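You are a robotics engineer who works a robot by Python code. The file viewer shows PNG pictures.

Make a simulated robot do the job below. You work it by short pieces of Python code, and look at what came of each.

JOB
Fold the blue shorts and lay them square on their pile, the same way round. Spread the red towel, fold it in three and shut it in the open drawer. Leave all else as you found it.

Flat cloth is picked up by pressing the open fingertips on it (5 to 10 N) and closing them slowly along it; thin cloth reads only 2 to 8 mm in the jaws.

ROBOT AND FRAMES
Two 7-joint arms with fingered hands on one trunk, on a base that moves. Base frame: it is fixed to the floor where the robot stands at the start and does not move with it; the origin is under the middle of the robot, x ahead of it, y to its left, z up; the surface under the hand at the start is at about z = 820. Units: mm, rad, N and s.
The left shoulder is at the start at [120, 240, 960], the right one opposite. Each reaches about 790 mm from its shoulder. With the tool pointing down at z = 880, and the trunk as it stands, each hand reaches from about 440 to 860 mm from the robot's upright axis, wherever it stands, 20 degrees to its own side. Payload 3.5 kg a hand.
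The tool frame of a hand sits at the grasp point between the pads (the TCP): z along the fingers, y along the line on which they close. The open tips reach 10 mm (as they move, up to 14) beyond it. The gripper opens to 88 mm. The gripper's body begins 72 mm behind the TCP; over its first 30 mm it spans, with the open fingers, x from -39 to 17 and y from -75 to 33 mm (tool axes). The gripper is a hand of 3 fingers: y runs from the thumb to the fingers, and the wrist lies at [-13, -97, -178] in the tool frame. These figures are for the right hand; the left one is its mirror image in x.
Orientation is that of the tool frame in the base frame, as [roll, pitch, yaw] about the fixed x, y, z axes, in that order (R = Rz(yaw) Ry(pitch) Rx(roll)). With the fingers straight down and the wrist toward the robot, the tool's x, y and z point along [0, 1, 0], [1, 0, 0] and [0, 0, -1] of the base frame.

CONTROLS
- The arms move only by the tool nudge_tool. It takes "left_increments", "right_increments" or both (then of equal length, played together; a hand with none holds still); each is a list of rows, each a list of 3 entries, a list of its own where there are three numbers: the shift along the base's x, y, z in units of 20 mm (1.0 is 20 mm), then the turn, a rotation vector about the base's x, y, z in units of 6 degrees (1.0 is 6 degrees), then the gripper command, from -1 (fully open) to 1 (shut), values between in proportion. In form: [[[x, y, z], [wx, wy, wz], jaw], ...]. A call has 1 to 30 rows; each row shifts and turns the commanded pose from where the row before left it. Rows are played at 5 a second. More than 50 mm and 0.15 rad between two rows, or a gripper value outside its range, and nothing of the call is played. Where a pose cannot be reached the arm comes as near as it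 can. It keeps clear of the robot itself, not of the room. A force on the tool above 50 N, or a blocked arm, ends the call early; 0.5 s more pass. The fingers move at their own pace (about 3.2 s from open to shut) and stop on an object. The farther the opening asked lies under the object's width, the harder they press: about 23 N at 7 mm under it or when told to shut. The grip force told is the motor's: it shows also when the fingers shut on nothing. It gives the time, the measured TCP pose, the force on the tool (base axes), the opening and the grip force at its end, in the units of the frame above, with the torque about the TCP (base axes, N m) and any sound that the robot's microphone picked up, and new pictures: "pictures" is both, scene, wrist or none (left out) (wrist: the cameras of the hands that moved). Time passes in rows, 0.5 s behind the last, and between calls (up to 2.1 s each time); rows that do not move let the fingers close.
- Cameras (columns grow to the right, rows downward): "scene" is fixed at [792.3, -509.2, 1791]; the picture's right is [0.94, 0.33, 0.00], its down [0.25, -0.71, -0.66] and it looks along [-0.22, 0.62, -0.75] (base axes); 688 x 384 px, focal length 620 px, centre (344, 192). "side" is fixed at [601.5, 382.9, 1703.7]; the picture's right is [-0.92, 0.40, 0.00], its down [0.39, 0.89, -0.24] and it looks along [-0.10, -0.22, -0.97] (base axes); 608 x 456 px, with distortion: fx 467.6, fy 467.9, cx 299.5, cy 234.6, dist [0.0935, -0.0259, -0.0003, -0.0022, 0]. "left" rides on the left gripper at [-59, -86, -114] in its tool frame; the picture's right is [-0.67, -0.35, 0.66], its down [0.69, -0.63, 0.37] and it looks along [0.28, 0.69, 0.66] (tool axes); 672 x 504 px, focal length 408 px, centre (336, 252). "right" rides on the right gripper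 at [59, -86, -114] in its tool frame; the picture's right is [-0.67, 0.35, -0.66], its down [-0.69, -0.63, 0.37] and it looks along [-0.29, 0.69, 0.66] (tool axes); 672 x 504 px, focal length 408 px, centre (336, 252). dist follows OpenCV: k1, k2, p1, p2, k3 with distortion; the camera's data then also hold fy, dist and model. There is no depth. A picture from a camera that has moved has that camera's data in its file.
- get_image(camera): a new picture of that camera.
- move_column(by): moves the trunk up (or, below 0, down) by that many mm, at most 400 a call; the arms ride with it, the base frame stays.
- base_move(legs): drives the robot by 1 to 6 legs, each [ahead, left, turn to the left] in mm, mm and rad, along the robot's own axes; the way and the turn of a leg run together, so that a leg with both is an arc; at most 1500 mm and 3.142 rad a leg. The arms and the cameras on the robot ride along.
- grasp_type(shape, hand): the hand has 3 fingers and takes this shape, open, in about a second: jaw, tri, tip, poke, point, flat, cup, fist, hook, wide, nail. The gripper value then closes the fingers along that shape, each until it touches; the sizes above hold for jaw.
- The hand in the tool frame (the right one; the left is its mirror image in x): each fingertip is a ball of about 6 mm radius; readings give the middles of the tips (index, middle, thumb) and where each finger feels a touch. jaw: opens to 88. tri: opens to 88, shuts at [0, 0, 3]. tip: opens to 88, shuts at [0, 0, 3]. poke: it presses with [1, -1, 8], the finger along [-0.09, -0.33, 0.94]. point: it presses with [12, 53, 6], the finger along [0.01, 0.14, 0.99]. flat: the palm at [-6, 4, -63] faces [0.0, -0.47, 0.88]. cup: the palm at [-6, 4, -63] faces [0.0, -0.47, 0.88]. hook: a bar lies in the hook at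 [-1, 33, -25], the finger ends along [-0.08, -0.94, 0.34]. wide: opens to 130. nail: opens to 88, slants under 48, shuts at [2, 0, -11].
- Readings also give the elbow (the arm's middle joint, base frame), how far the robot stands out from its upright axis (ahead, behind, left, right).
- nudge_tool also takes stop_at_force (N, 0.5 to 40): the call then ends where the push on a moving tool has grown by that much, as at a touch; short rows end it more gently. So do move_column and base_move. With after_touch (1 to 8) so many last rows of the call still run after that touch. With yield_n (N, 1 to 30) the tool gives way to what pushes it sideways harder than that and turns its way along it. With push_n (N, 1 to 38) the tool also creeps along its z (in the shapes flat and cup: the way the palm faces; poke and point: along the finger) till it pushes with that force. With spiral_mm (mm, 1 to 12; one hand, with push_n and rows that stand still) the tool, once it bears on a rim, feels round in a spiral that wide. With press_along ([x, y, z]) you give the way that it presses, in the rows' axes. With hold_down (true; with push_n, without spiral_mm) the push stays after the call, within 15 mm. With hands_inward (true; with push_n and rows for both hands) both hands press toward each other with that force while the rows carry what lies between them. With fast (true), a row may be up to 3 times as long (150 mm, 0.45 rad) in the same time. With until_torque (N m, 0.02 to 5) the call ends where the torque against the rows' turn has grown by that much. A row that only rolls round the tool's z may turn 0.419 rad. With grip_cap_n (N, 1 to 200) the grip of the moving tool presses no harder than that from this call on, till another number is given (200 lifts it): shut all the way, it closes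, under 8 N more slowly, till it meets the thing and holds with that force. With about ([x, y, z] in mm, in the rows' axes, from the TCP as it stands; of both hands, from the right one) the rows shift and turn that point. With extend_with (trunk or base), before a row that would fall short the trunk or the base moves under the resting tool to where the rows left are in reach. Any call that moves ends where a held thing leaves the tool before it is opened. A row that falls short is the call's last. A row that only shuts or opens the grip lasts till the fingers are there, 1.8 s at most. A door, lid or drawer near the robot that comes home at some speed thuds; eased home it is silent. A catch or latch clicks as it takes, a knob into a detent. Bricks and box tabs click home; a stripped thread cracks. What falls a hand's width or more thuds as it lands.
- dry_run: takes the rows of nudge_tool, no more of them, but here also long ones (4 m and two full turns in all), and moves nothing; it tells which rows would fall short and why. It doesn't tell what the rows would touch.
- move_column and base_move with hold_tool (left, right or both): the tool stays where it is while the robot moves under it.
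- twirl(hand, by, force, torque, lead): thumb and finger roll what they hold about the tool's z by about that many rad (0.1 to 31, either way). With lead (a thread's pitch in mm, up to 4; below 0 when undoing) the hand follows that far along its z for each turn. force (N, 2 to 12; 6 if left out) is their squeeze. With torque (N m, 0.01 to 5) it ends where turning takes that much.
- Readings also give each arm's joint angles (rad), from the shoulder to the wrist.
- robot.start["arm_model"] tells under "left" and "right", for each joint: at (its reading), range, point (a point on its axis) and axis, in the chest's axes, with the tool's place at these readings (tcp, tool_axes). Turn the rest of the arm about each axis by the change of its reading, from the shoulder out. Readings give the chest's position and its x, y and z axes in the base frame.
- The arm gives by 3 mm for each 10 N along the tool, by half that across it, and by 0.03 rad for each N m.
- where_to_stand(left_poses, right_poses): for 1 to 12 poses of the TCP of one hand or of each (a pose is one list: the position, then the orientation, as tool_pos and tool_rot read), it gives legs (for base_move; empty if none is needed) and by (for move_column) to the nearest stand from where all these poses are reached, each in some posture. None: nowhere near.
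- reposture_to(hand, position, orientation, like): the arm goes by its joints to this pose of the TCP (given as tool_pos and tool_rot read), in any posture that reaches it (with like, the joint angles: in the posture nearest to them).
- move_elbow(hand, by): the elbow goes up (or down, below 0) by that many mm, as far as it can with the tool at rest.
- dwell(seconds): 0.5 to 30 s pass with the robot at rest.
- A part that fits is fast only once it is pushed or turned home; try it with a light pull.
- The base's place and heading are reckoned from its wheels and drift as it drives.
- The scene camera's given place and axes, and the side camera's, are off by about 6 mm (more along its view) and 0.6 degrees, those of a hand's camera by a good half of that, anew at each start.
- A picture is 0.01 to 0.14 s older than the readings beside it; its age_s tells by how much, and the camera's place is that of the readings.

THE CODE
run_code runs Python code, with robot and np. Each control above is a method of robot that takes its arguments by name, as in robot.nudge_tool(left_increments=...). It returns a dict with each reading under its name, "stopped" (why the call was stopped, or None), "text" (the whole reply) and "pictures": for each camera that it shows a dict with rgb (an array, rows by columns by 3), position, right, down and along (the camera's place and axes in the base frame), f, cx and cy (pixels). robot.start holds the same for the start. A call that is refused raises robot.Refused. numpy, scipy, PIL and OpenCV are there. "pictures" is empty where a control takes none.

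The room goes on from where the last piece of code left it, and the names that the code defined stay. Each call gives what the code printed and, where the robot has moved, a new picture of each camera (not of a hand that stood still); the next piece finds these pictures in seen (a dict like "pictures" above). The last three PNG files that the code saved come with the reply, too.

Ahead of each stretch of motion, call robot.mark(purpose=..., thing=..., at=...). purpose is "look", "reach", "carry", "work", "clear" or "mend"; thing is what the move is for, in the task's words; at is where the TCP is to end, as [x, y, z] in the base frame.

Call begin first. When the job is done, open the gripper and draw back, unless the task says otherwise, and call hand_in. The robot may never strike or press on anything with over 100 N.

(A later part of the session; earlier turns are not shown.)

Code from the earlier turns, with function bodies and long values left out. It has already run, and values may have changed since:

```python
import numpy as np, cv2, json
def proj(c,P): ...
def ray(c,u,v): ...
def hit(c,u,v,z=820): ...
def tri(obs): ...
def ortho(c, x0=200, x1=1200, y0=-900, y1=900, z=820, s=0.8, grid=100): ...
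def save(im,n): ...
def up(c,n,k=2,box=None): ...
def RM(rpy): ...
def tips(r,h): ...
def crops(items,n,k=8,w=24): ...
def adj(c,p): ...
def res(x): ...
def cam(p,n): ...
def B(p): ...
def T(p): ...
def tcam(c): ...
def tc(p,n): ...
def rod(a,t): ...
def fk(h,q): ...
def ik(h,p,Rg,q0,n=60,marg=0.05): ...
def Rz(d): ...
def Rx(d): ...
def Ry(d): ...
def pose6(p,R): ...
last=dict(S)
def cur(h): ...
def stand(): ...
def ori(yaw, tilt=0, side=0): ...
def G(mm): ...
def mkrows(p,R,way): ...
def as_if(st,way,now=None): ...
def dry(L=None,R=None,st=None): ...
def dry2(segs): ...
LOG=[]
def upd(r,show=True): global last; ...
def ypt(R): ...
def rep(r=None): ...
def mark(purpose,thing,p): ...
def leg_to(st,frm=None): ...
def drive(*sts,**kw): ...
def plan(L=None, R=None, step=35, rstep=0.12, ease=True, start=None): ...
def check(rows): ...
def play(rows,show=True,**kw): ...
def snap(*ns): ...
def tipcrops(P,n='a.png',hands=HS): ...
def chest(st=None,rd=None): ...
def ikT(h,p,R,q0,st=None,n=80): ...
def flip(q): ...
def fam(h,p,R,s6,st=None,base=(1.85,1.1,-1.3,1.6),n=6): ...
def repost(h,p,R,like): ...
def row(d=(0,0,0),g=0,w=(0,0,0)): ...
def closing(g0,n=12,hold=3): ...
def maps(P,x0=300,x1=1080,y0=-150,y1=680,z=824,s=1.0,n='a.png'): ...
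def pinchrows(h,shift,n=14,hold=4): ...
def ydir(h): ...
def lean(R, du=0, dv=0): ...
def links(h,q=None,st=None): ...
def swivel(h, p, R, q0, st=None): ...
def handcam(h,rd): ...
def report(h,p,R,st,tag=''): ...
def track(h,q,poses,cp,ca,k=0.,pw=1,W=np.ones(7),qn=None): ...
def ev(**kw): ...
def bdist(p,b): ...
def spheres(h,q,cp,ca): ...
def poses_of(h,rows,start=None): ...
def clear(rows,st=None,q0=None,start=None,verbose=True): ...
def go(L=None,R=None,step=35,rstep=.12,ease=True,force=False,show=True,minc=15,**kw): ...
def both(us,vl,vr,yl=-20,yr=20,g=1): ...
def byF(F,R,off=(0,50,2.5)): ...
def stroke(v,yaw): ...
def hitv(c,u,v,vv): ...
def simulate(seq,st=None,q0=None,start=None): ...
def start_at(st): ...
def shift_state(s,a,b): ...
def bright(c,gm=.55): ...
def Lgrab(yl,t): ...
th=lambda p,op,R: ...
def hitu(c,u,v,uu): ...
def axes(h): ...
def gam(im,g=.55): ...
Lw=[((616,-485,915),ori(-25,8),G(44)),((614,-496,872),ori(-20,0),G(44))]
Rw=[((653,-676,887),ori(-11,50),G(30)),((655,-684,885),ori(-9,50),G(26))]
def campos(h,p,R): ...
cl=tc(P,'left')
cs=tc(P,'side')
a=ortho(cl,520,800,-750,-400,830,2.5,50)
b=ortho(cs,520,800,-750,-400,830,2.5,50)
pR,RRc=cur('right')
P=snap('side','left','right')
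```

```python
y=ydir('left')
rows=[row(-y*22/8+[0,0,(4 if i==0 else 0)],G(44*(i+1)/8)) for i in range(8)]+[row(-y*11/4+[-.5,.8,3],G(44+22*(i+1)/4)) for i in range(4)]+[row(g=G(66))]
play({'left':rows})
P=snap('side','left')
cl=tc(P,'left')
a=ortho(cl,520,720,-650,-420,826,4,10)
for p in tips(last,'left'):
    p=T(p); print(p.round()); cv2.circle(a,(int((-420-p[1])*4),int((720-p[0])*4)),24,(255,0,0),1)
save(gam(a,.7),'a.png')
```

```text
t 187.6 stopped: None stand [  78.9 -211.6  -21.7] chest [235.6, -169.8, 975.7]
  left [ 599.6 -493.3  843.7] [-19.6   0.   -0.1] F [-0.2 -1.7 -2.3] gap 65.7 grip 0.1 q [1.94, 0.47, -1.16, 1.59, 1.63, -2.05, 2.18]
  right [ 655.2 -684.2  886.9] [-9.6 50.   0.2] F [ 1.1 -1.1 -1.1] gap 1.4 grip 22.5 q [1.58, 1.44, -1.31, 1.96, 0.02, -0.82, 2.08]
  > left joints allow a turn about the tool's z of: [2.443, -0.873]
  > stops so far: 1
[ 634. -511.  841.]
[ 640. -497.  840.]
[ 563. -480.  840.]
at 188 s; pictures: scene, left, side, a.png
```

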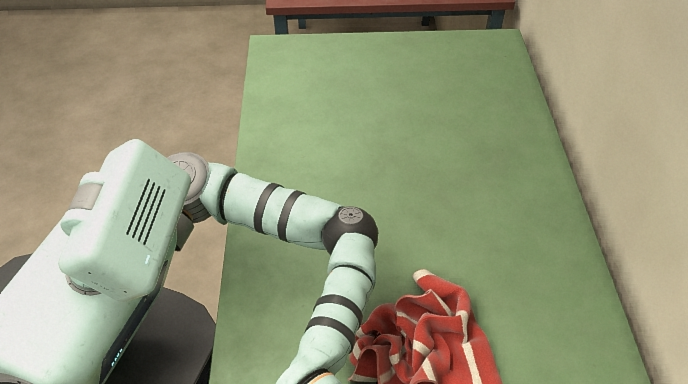

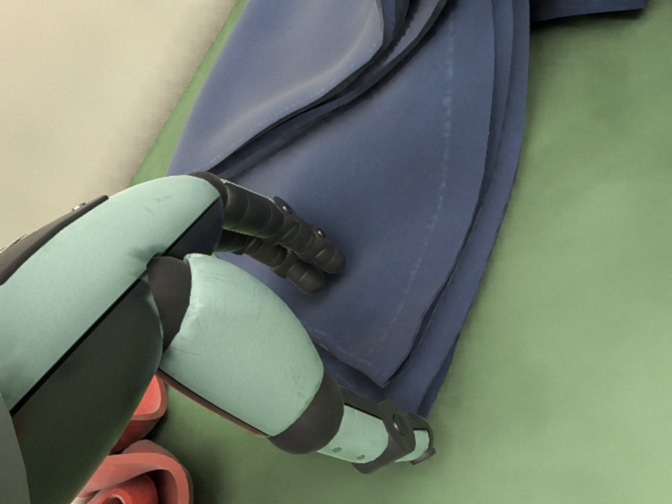

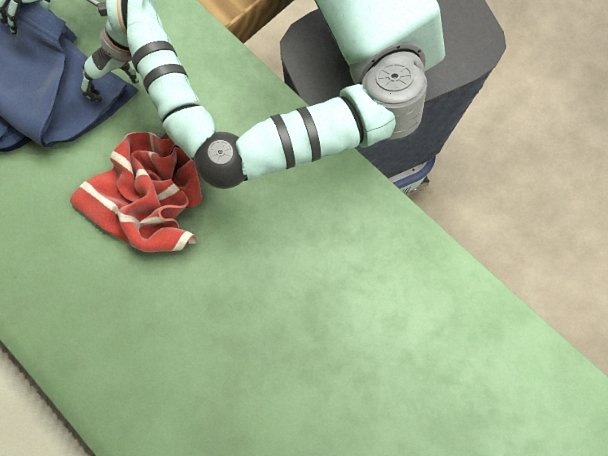

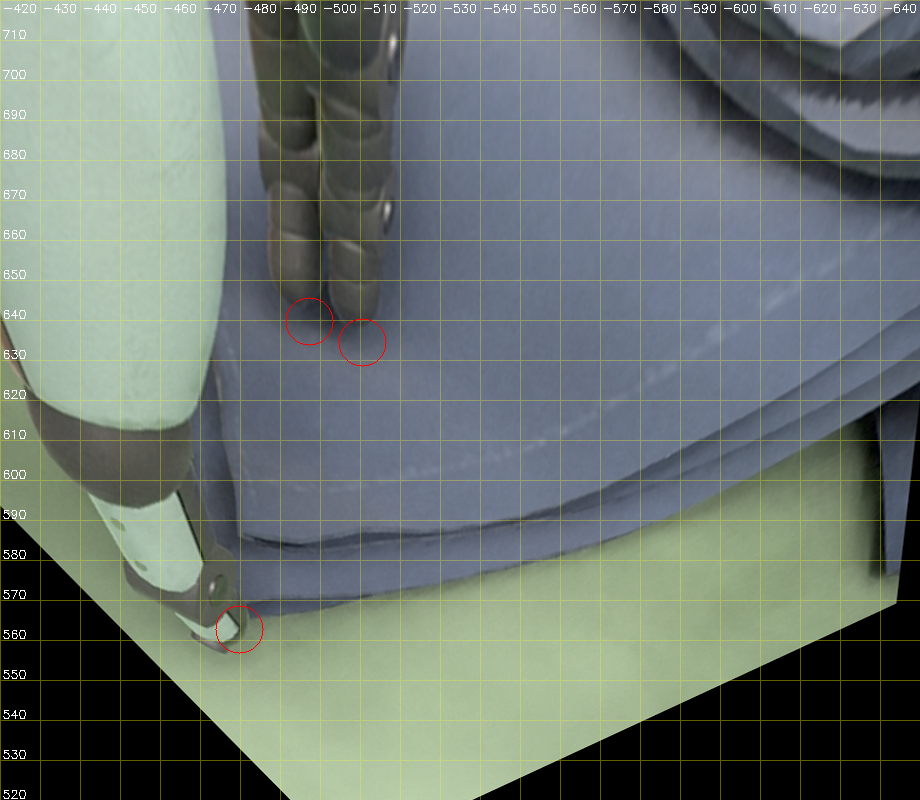

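```python
go([((608,-496,837),ori(-20,0),G(58))],step=6,show=False)
r=play({'left':[row(g=G(58))]*5},push_n=8)
print([T(x).round() for x in tips(last,'left')])
r=play({'left':pinchrows('left',24*ydir('left'),n=14,hold=3)},push_n=8)
P=snap('side','left')
up(gam(P['left']['rgb'],.7),'b.png',3,(250,200,600,504))
```

```text
t 190.0 stopped: None stand [  78.9 -211.6  -21.7] chest [235.0, -169.7, 976.0]
  left [ 608.1 -496.1  831.8] [-20.1   0.3  -0.1] F [-0.7 -2.8  6.8] gap 58.9 grip 0.1 q [1.91, 0.46, -1.16, 1.57, 1.57, -2.01, 2.13]
  right [ 654.9 -683.8  887. ] [-9.5 50.   0.2] F [ 1.2 -1.1 -1.1] gap 1.4 grip 22.4 q [1.58, 1.44, -1.31, 1.96, 0.02, -0.82, 2.08]
  > left_mean force: [-0.19, -3.12, 3.43]
  > right_mean force: [1.46, -0.62, -1.1]
  > left joints allow a turn about the tool's z of: [2.443, -0.873]
  > stops so far: 1
[array([ 640., -513.,  829.]), array([ 646., -500.,  829.]), array([ 575., -484.,  829.])]
t 193.8 stopped: None stand [  78.9 -211.6  -21.7] chest [234.3, -169.5, 976.0]
  left [ 630.1 -504.3  830.8] [-20.2   0.3   0.3] F [-2.8 -1.4  9.1] gap 10.0 grip 23.1 q [1.9, 0.44, -1.15, 1.46, 1.52, -1.96, 2.02]
  right [ 654.7 -683.6  887.4] [-9.5 50.1  0.2] F [ 0.6 -0.7 -0.4] gap 1.4 grip 22.7 q [1.58, 1.43, -1.31, 1.96, 0.02, -0.82, 2.08]
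  > left_mean force: [-2.29, -3.21, 8.71]
  > right_mean force: [0.78, -0.33, -0.39]
  > left joints allow a turn about the tool's z of: [2.094, -0.873]
  > stops so far: 1
at 194 s; pictures: scene, left, side, b.png
```

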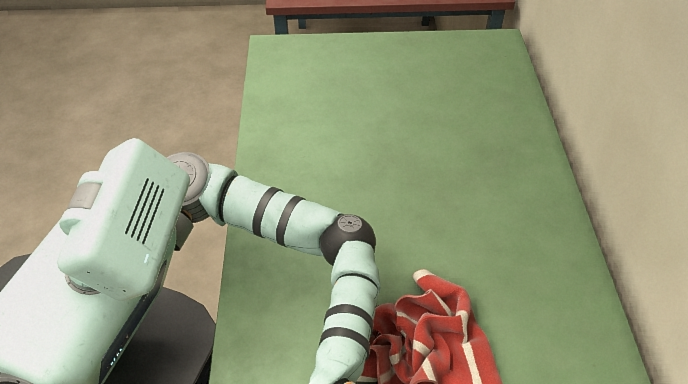

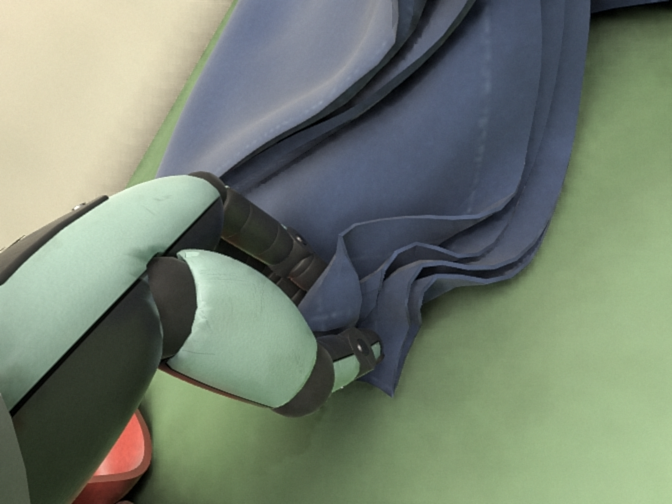

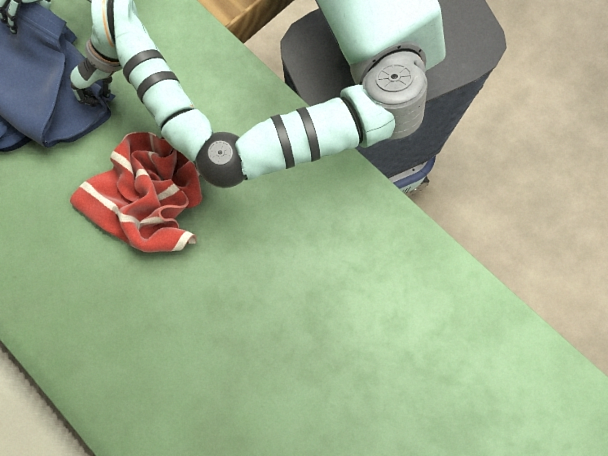

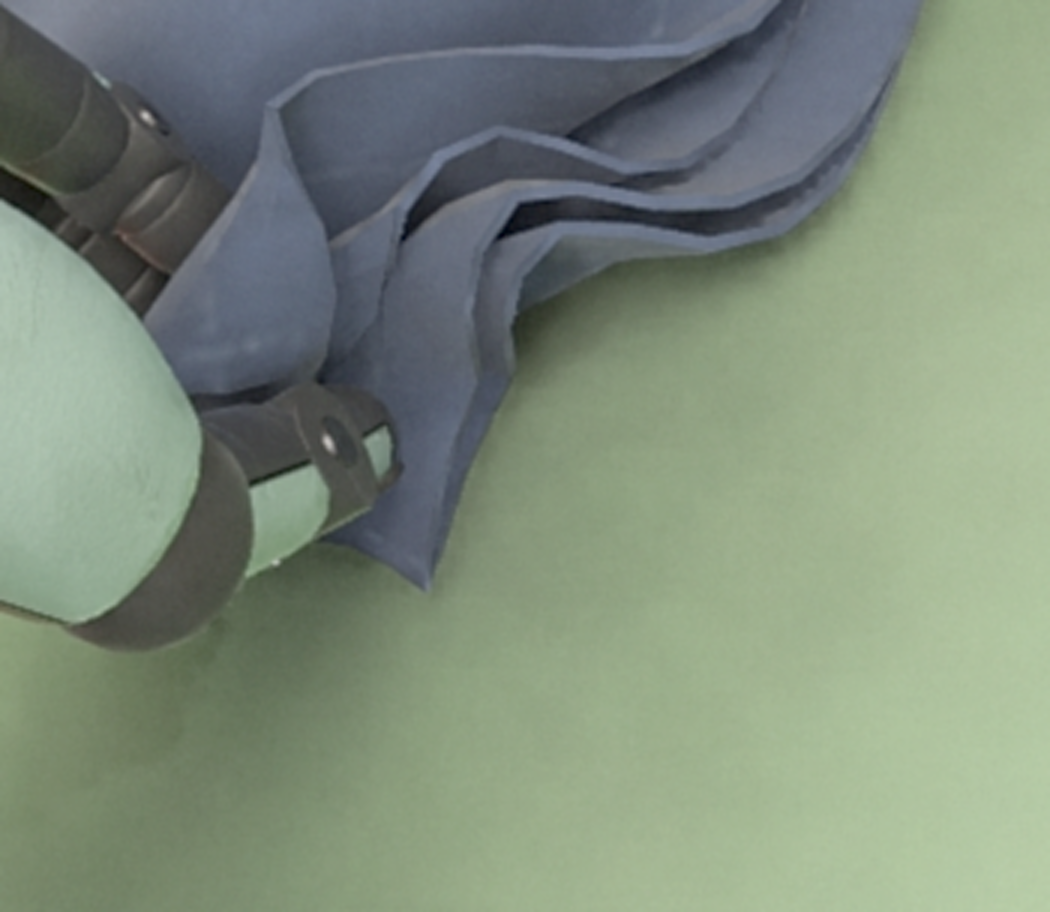

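```python
R1=[((662,-686,955),ori(-11,49),1),((725,-708,1040),ori(-14,48),1),((800,-725,1082),ori(-16,47),1)]
L1=[((648,-512,905),ori(-22,10),1),((724,-540,1003),ori(-26,30),1),((806,-558,1050),ori(-30,42),1)]
R2=[((798,-725,1024),ori(-16,47),1),((750,-725,957),ori(-16,47),1),((684,-725,909),ori(-16,48),1)]
L2=[((806,-558,992),ori(-30,40),1),((768,-559,927),ori(-29,28),1),((708,-560,880),ori(-28,14),1)]
simulate([('up',L1,R1),('down',L2,R2)])
print(check(plan(L1+L2,R1+R2)))
mark('mend','blue shorts: lay them again, square on the pile',(684,-725,909))
go(L1,R1,step=20)
P=snap('side','left','right')
save(np.hstack([gam(P['left']['rgb']),gam(P['right']['rgb'])]),'b.png')
save(ortho(tc(P,'side'),450,1000,-950,-350,850,1.6,50),'c.png')
```

```text
up
  clr left (74, 'cuff', 'pile', 0) elbow end [ 562. -188. 1041.] q [2.12, 0.45, -1.11, 0.95, 0.79, -1.11, 1.38] margin 0.85 err 0
  clr right (55, 'cam', 'pile', 0) elbow end [ 325. -689. 1082.] q [2.19, 1.0, -1.53, 1.02, 1.0, -0.54, 1.15] margin 0.56 err 0
down
  clr left (84, 'cam', 'pile', 8) elbow end [ 560. -203.  980.] q [1.94, 0.34, -1.08, 1.13, 1.15, -1.57, 1.56] margin 0.75 err 0
  clr right (41, 'cam', 'pile', 8) elbow end [ 220. -771.  989.] q [1.6, 1.36, -1.22, 1.78, 0.25, -0.81, 1.86] margin 0.73 err 0
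(True, 'every row is in reach')
t 198.6 stopped: None stand [  78.9 -211.6  -21.7] chest [236.2, -169.7, 976.1]
  left [ 806.1 -558.5 1045.8] [-30.   41.9  -0.1] F [-0.6 -2.  -2.2] gap 6.7 grip 22.6 q [2.11, 0.46, -1.11, 0.98, 0.78, -1.13, 1.4]
  right [ 801.2 -725.9 1081.7] [-16.   47.   -0.1] F [ 0.7 -1.9 -0.9] gap 1.3 grip 23.0 q [2.2, 1.01, -1.56, 1.04, 0.99, -0.54, 1.18]
  > left joints allow a turn about the tool's z of: [0.698, -0.698]
  > right joints allow a turn about the tool's z of: [1.222, 0.0]
  > stops so far: 1
at 199 s; pictures: scene, right, left, side, b.png, c.png
```

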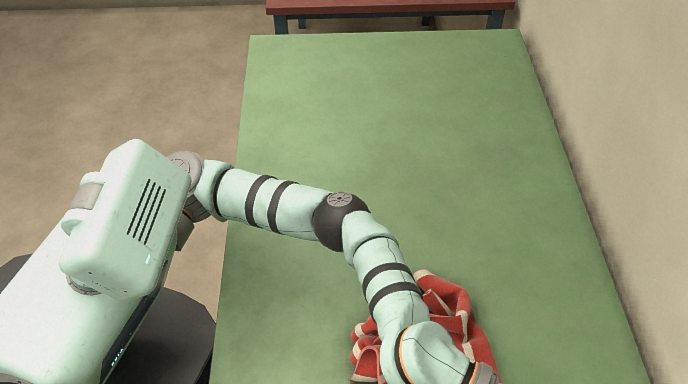

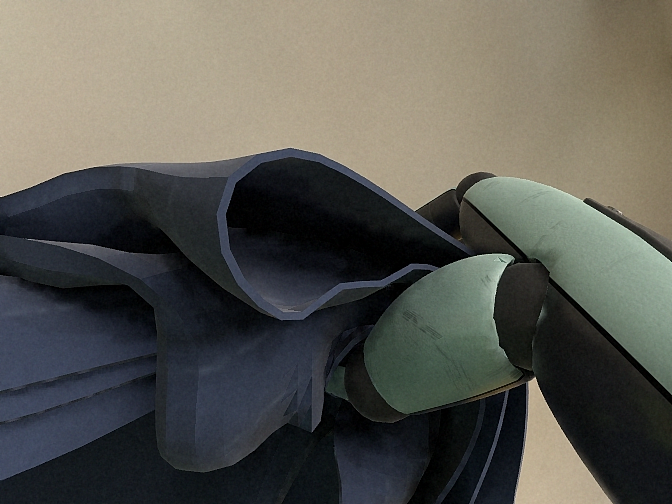

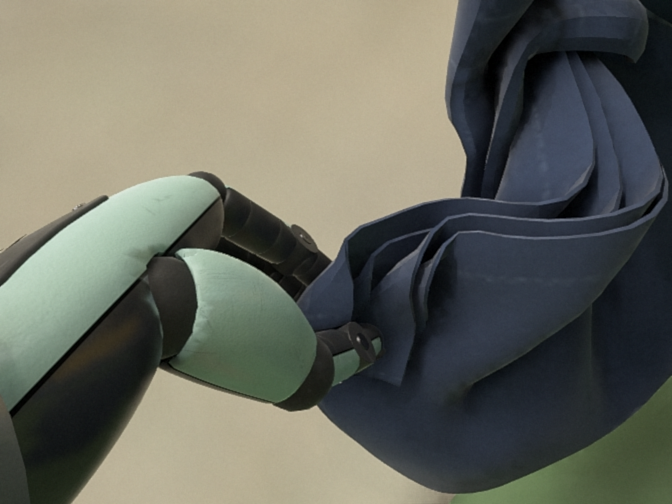

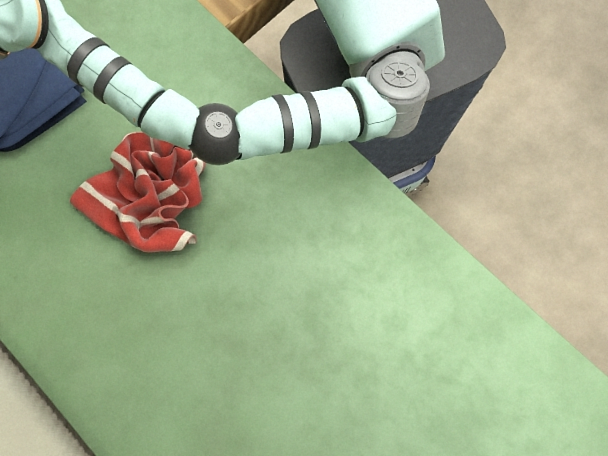

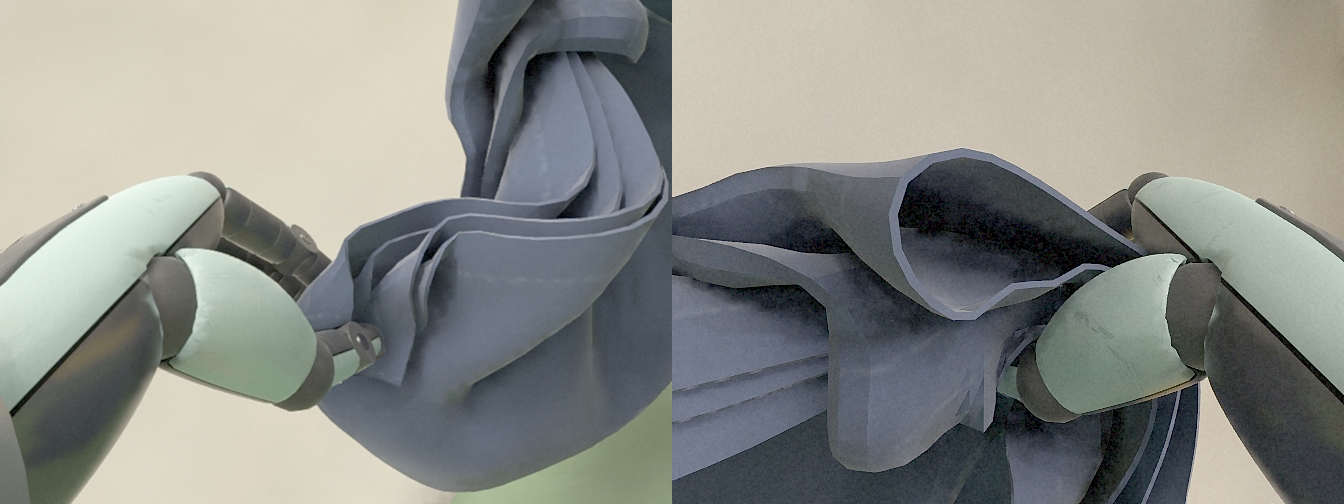

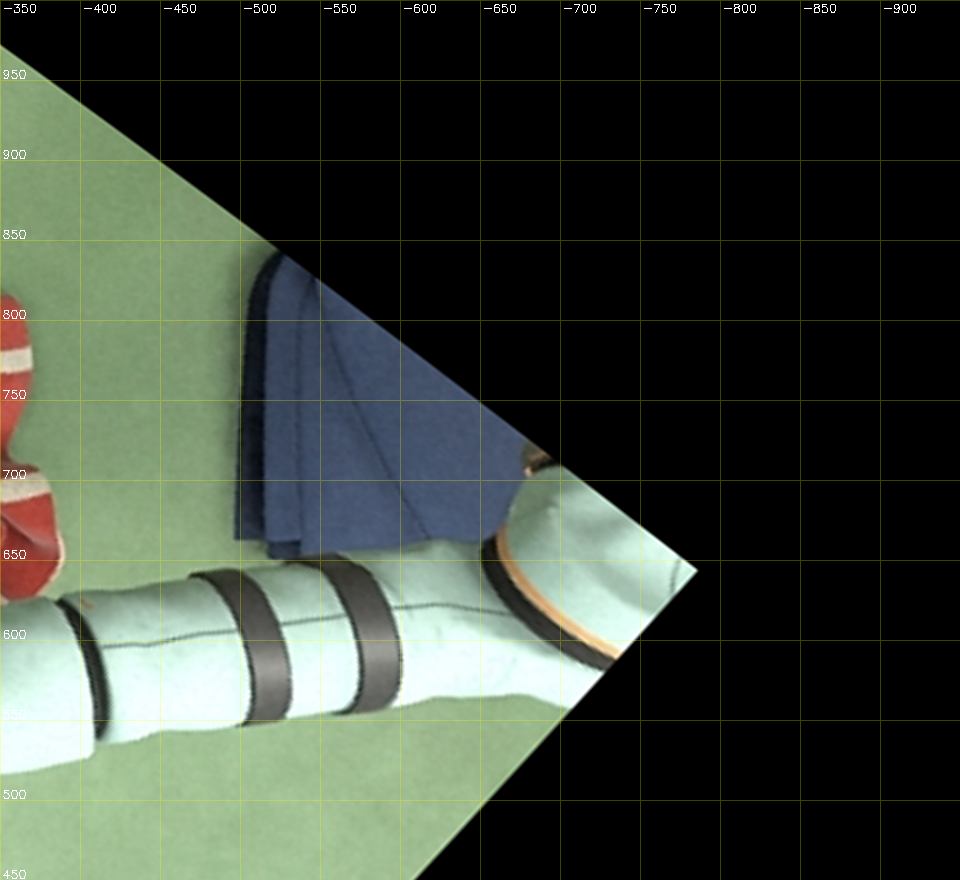

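```python
R2=[((798,-729,1024),ori(-15,47),1),((750,-729,957),ori(-15,47),1),((682,-729,908),ori(-15,48),1)]
L2=[((806,-555,992),ori(-28,40),1),((768,-555,927),ori(-27,28),1),((706,-555,880),ori(-26,14),1)]
go(L2,R2,step=20)
P=snap('side','left','right')
save(np.hstack([gam(P['left']['rgb']),gam(P['right']['rgb'])]),'b.png')
save(ortho(tc(P,'side'),450,1000,-950,-350,865,1.6,50),'c.png')
```

```text
t 202.6 stopped: None stand [  78.9 -211.6  -21.7] chest [235.9, -169.8, 976.0]
  left [ 705.5 -554.8  879.9] [-26.3  13.5   0.1] F [-0.9 -0.9 -1.4] gap 5.8 grip 23.0 q [1.96, 0.36, -1.1, 1.17, 1.18, -1.62, 1.63]
  right [ 681.1 -728.4  907.6] [-14.6  47.7  -0.1] F [ 1.9 -2.2 -0.8] gap 1.3 grip 23.3 q [1.59, 1.39, -1.22, 1.79, 0.23, -0.76, 1.86]
  > left joints allow a turn about the tool's z of: [1.571, -0.698]
  > right joints allow a turn about the tool's z of: [1.047, -4.538]
  > stops so far: 1
at 203 s; pictures: scene, right, left, side, b.png, c.png
```

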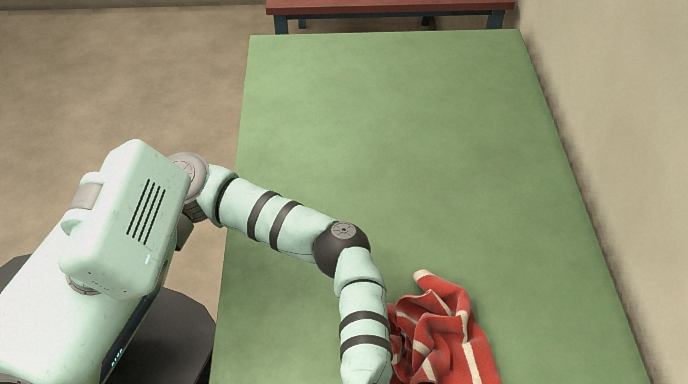

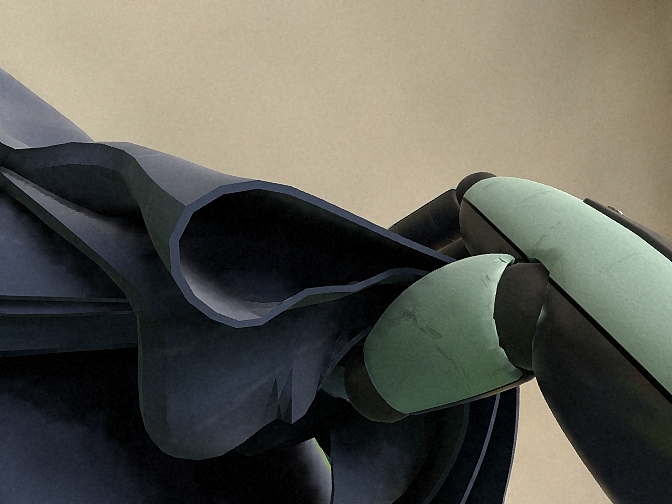

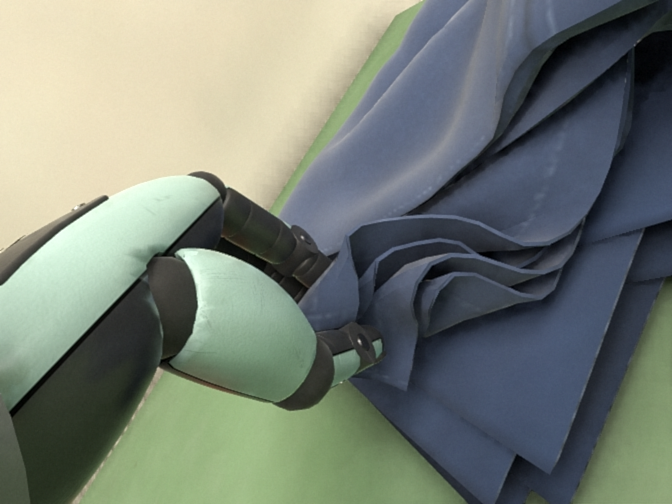

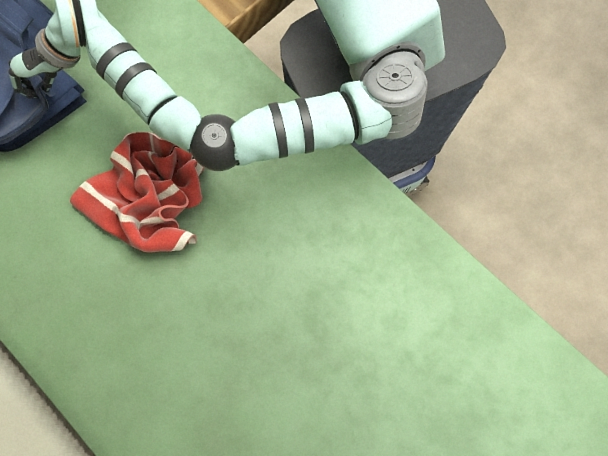

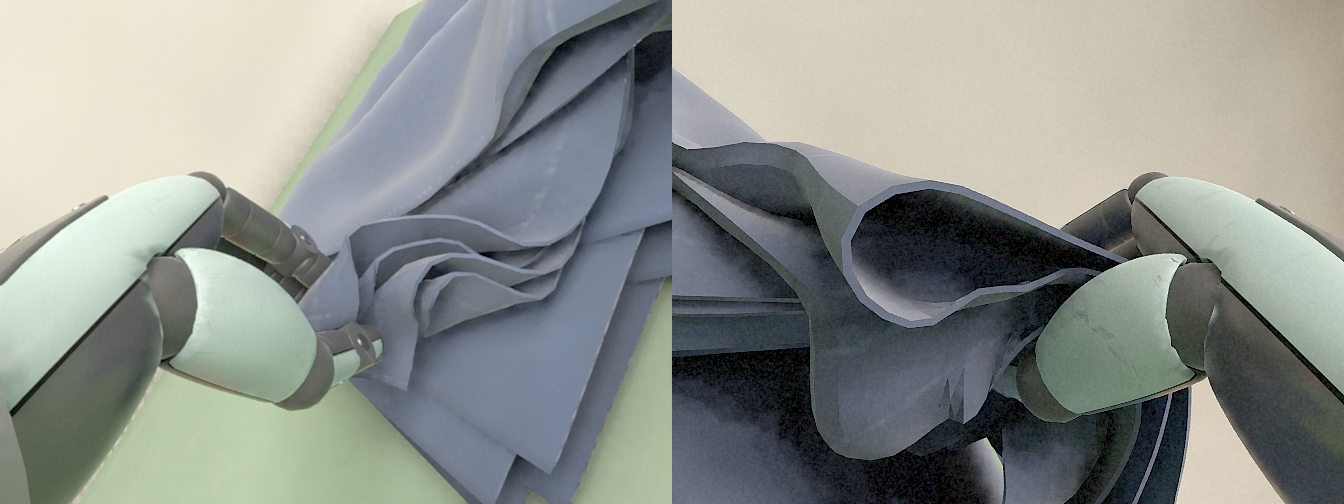

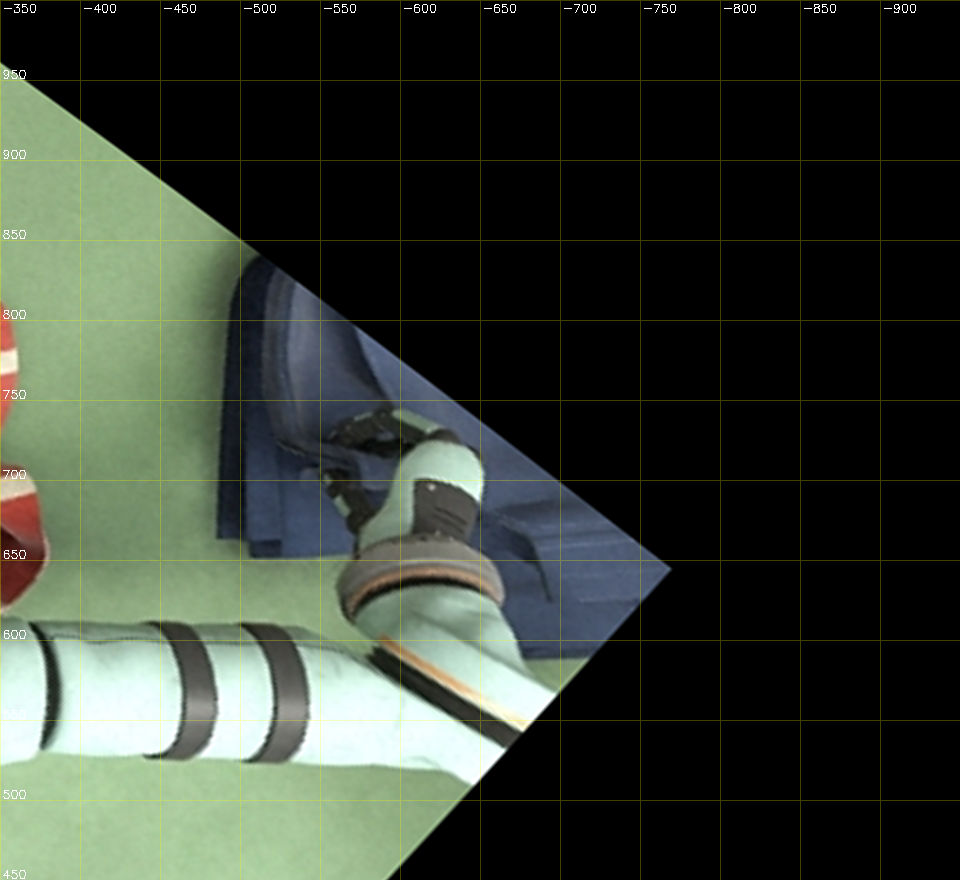

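```python
go([((685,-552,864),ori(-25,3),1)],[((660,-729,890),ori(-14,50),1)],step=10)
P=snap('side','left','right')
save(np.hstack([gam(P['left']['rgb']),gam(P['right']['rgb'])]),'b.png')
a=ortho(tc(P,'side'),550,950,-900,-450,865,2,50);b=ortho(tc(P,'left'),550,950,-900,-450,865,2,50)
save(gam(np.hstack([a,b]),.7),'c.png')
```

```text
t 204.4 stopped: None stand [  78.9 -211.6  -21.7] chest [235.5, -169.7, 976.1]
  left [ 685.3 -551.8  865.3] [-24.7   3.4  -0.2] F [-0.1 -0.6  2.9] gap 5.6 grip 22.5 q [1.96, 0.31, -1.06, 1.07, 1.36, -1.73, 1.62]
  right [ 659.6 -729.7  890.1] [-14.4  50.    0.1] F [ 1.6 -1.7 -0.6] gap 1.3 grip 23.3 q [1.46, 1.43, -1.16, 1.87, 0.07, -0.78, 1.98]
  > left joints allow a turn about the tool's z of: [1.396, -0.524]
  > right joints allow a turn about the tool's z of: [1.222, -4.189]
  > stops so far: 1
at 204 s; pictures: scene, right, left, side, b.png, c.png
```

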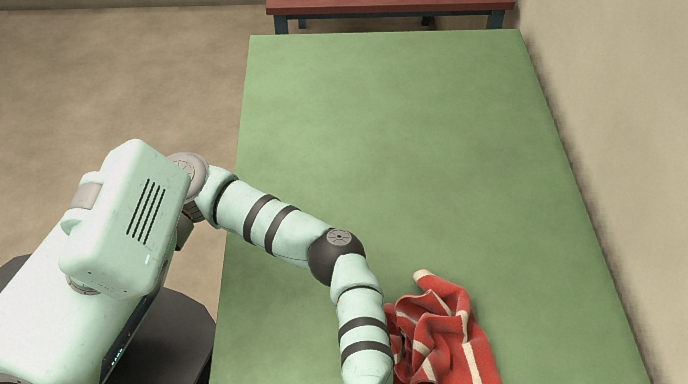

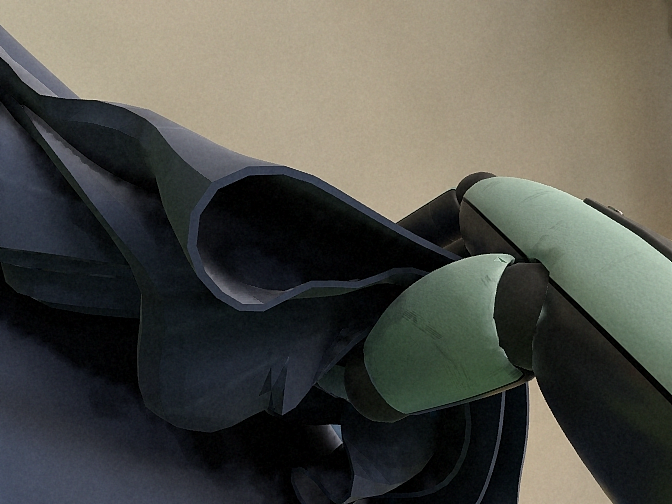

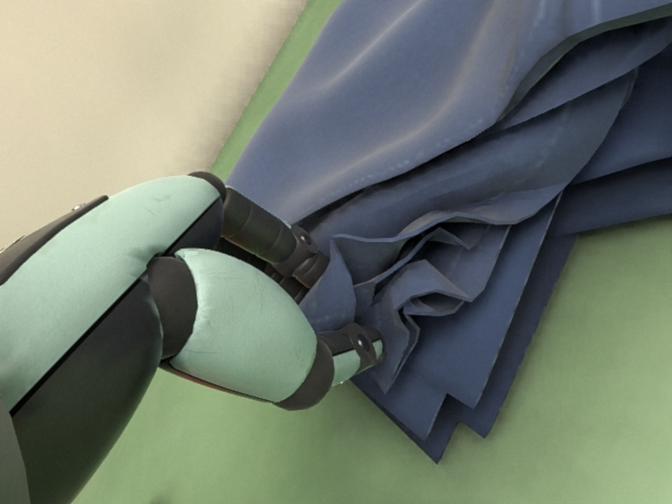

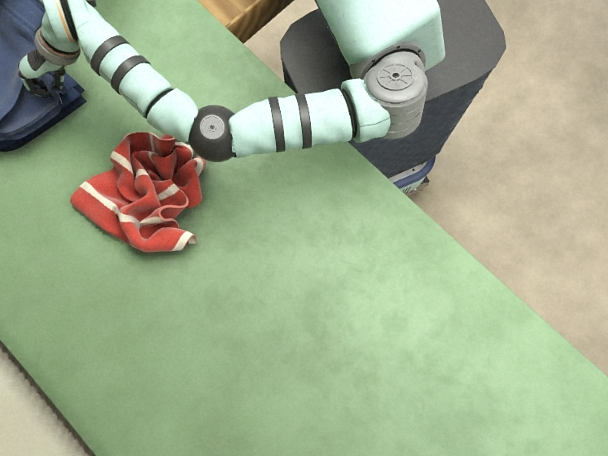

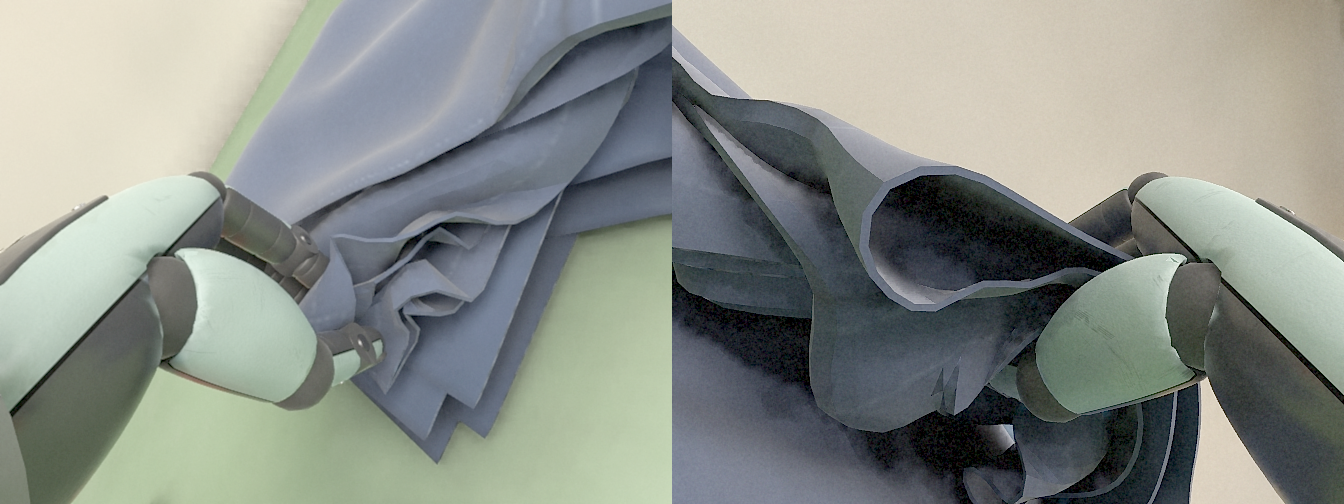

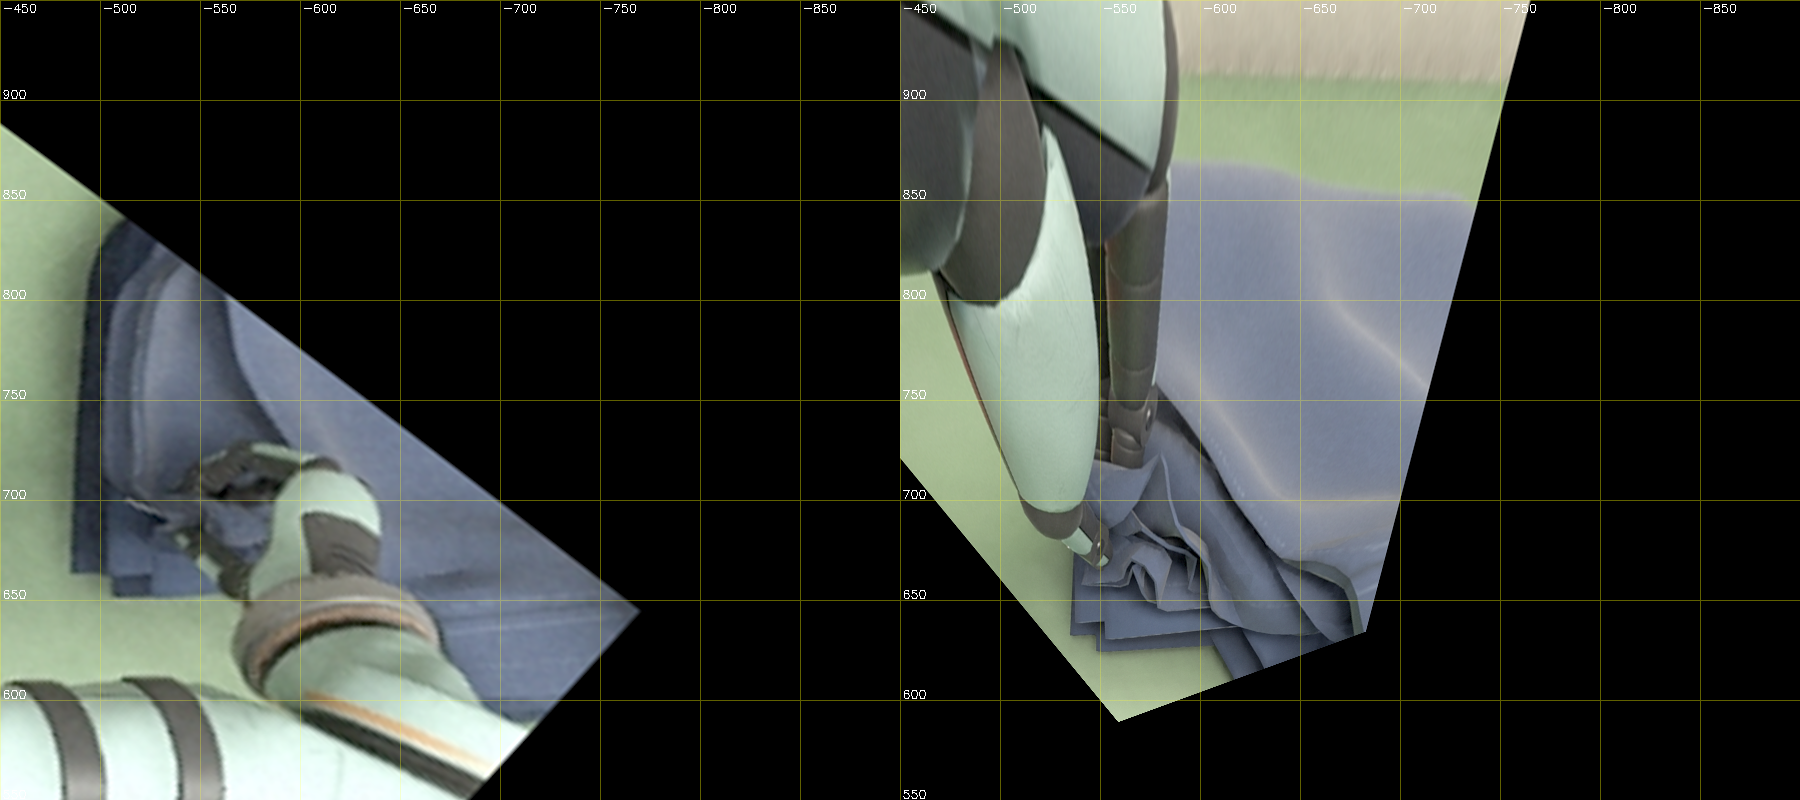

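```python
mark('clear','blue shorts',(665,-540,915))
y=ydir('left')
rows=[row(-y*27/11+[0,0,(1.5 if i==0 else 0)],G(6+52*(i+1)/11)) for i in range(11)]+[row(g=G(58))]+[row((0,0,z),G(58)) for z in (4,8,12,12,6)]
play({'left':rows})
P=snap('side','left')
up(gam(P['left']['rgb'],.7),'b.png',2)
a=ortho(tc(P,'side'),550,950,-900,-450,860,2,50);b=ortho(tc(P,'left'),550,950,-900,-450,860,2,50)
save(gam(np.hstack([a,b]),.7),'c.png')
```

```text
t 208.3 stopped: None stand [  78.9 -211.6  -21.7] chest [235.7, -169.8, 976.0]
  left [ 660.4 -541.3  908. ] [-24.7   3.4  -0.2] F [-0.2 -1.2 -1.7] gap 56.3 grip 0.1 q [2.02, 0.35, -1.02, 1.19, 1.48, -1.89, 1.73]
  right [ 659.7 -729.5  890.6] [-14.5  50.5   0.3] F [ 2.6 -1.3 -0.2] gap 1.3 grip 23.2 q [1.45, 1.43, -1.15, 1.87, 0.06, -0.78, 1.99]
  > left joints allow a turn about the tool's z of: [1.571, -0.698]
  > stops so far: 1
at 208 s; pictures: scene, left, side, b.png, c.png
```

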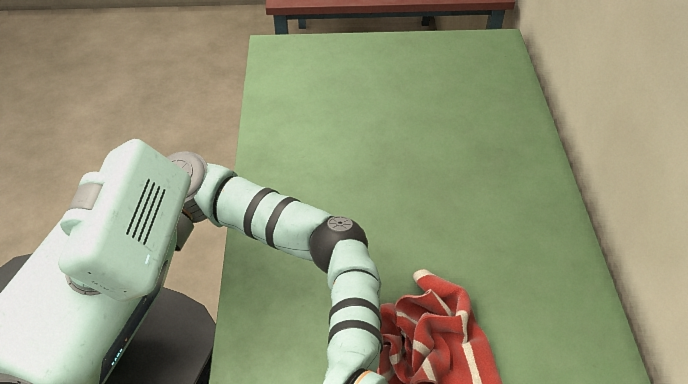

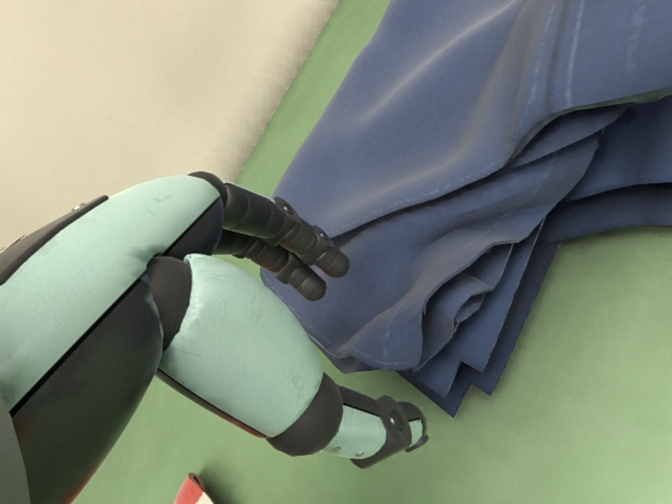

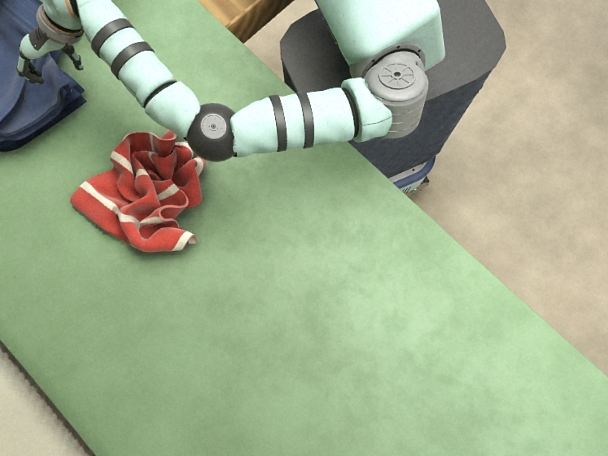

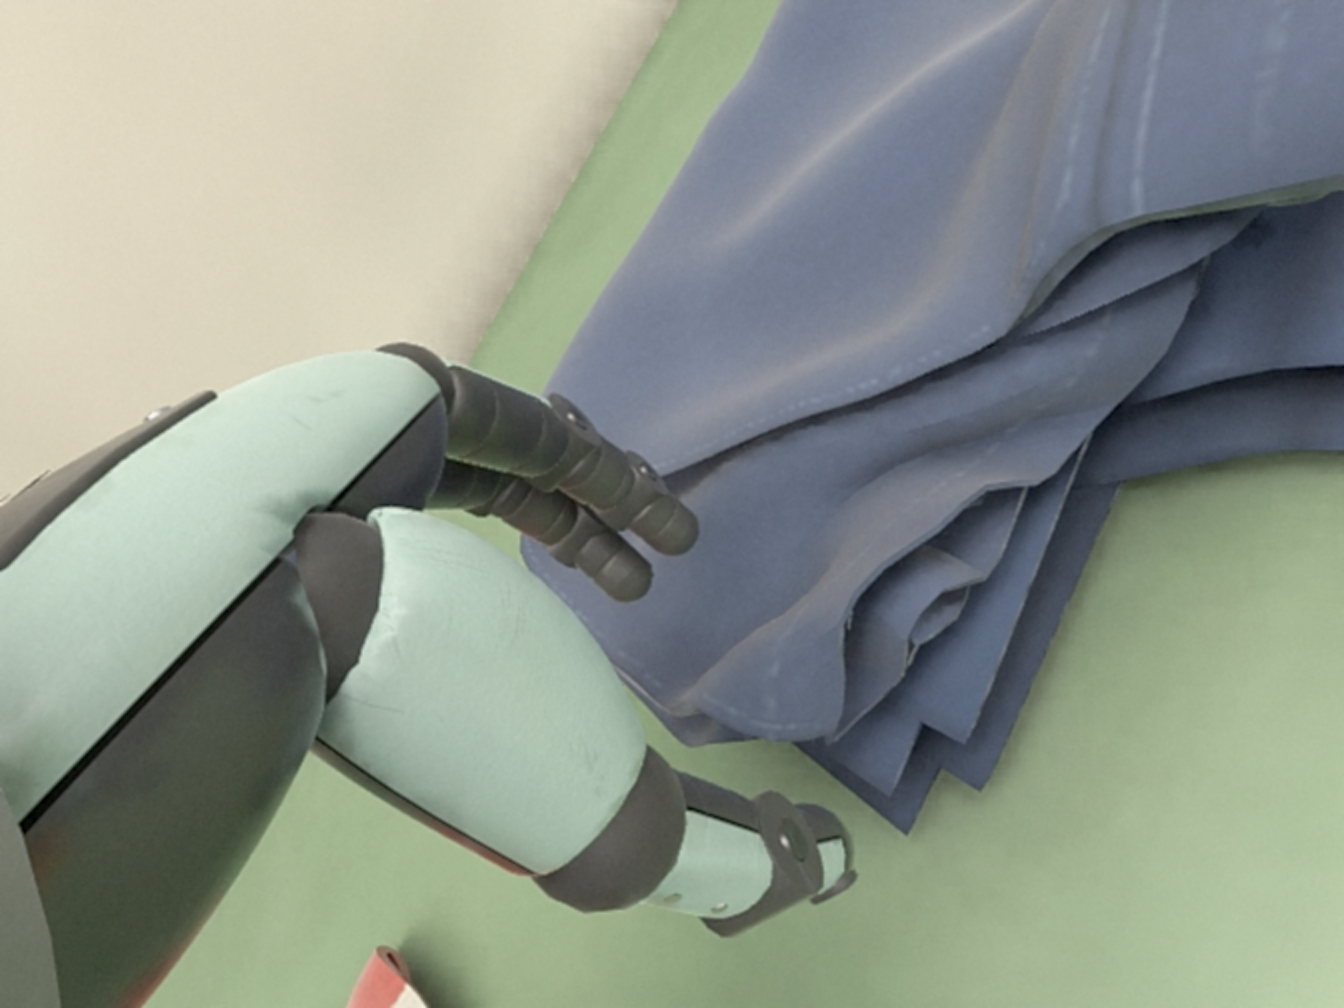

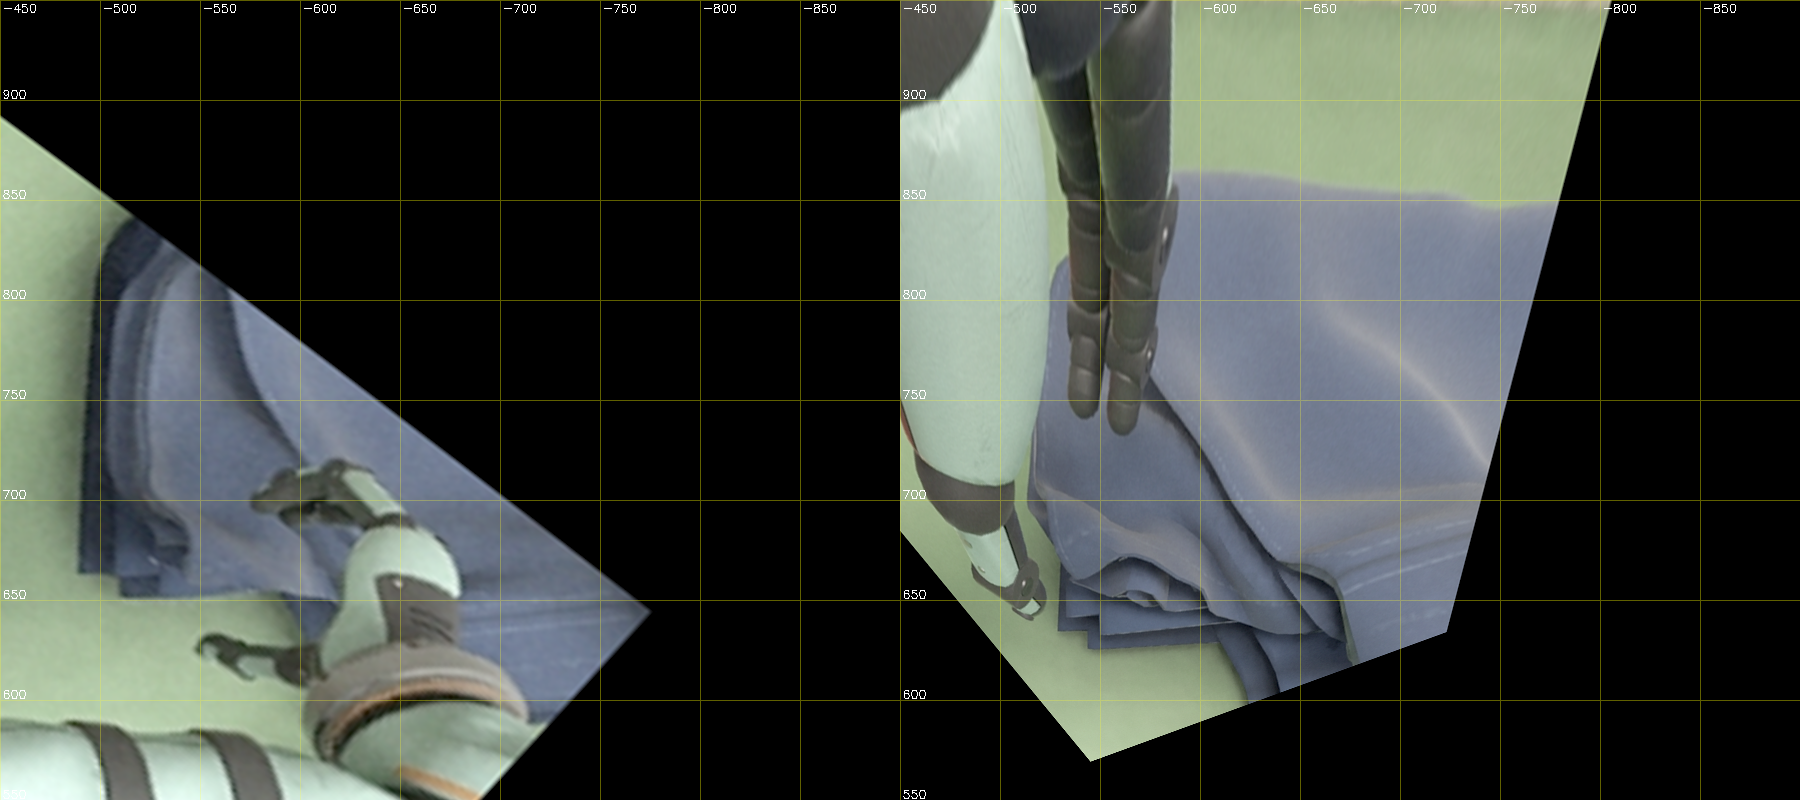

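```python
RLp=ori(-42,28)
Lw=[((695,-600,918),ori(-35,18),G(25)),((716,-645,895),RLp,1)]
Rw=[((655,-729,884),ori(-14,50),G(26)),((570,-722,884),ori(-12,48),G(28)),((500,-715,960),ori(-10,25),G(40))]
simulate([('press',Lw,None),('out',None,Rw)])
print(campos('left',(716,-645,878),RLp).round(),campos('right',*cur('right')).round())
print(check(plan(Lw+[((716,-645,876),RLp,1)],None)))
print(check(plan(Lw+[((716,-645,876),RLp,1)]*4,[(*cur('right'),1)]*3+Rw)))
```

```text
press
  clr left (70, 'cam', 'pile', 6) elbow end [ 533. -244.  978.] q [1.98, 0.19, -1.12, 0.85, 0.85, -1.03, 1.27] margin 0.59 err 0
out
  clr right (43, 'cam', 'pile', 0) elbow end [  57. -761. 1069.] q [1.65, 1.97, -1.04, 2.2, 1.44, -0.79, 1.05] margin 0.26 err 0
[ 580. -602.  938.] [ 536. -637.  897.]
(True, 'every row is in reach')
(True, 'every row is in reach')
at 208 s; pictures: scene, side
```

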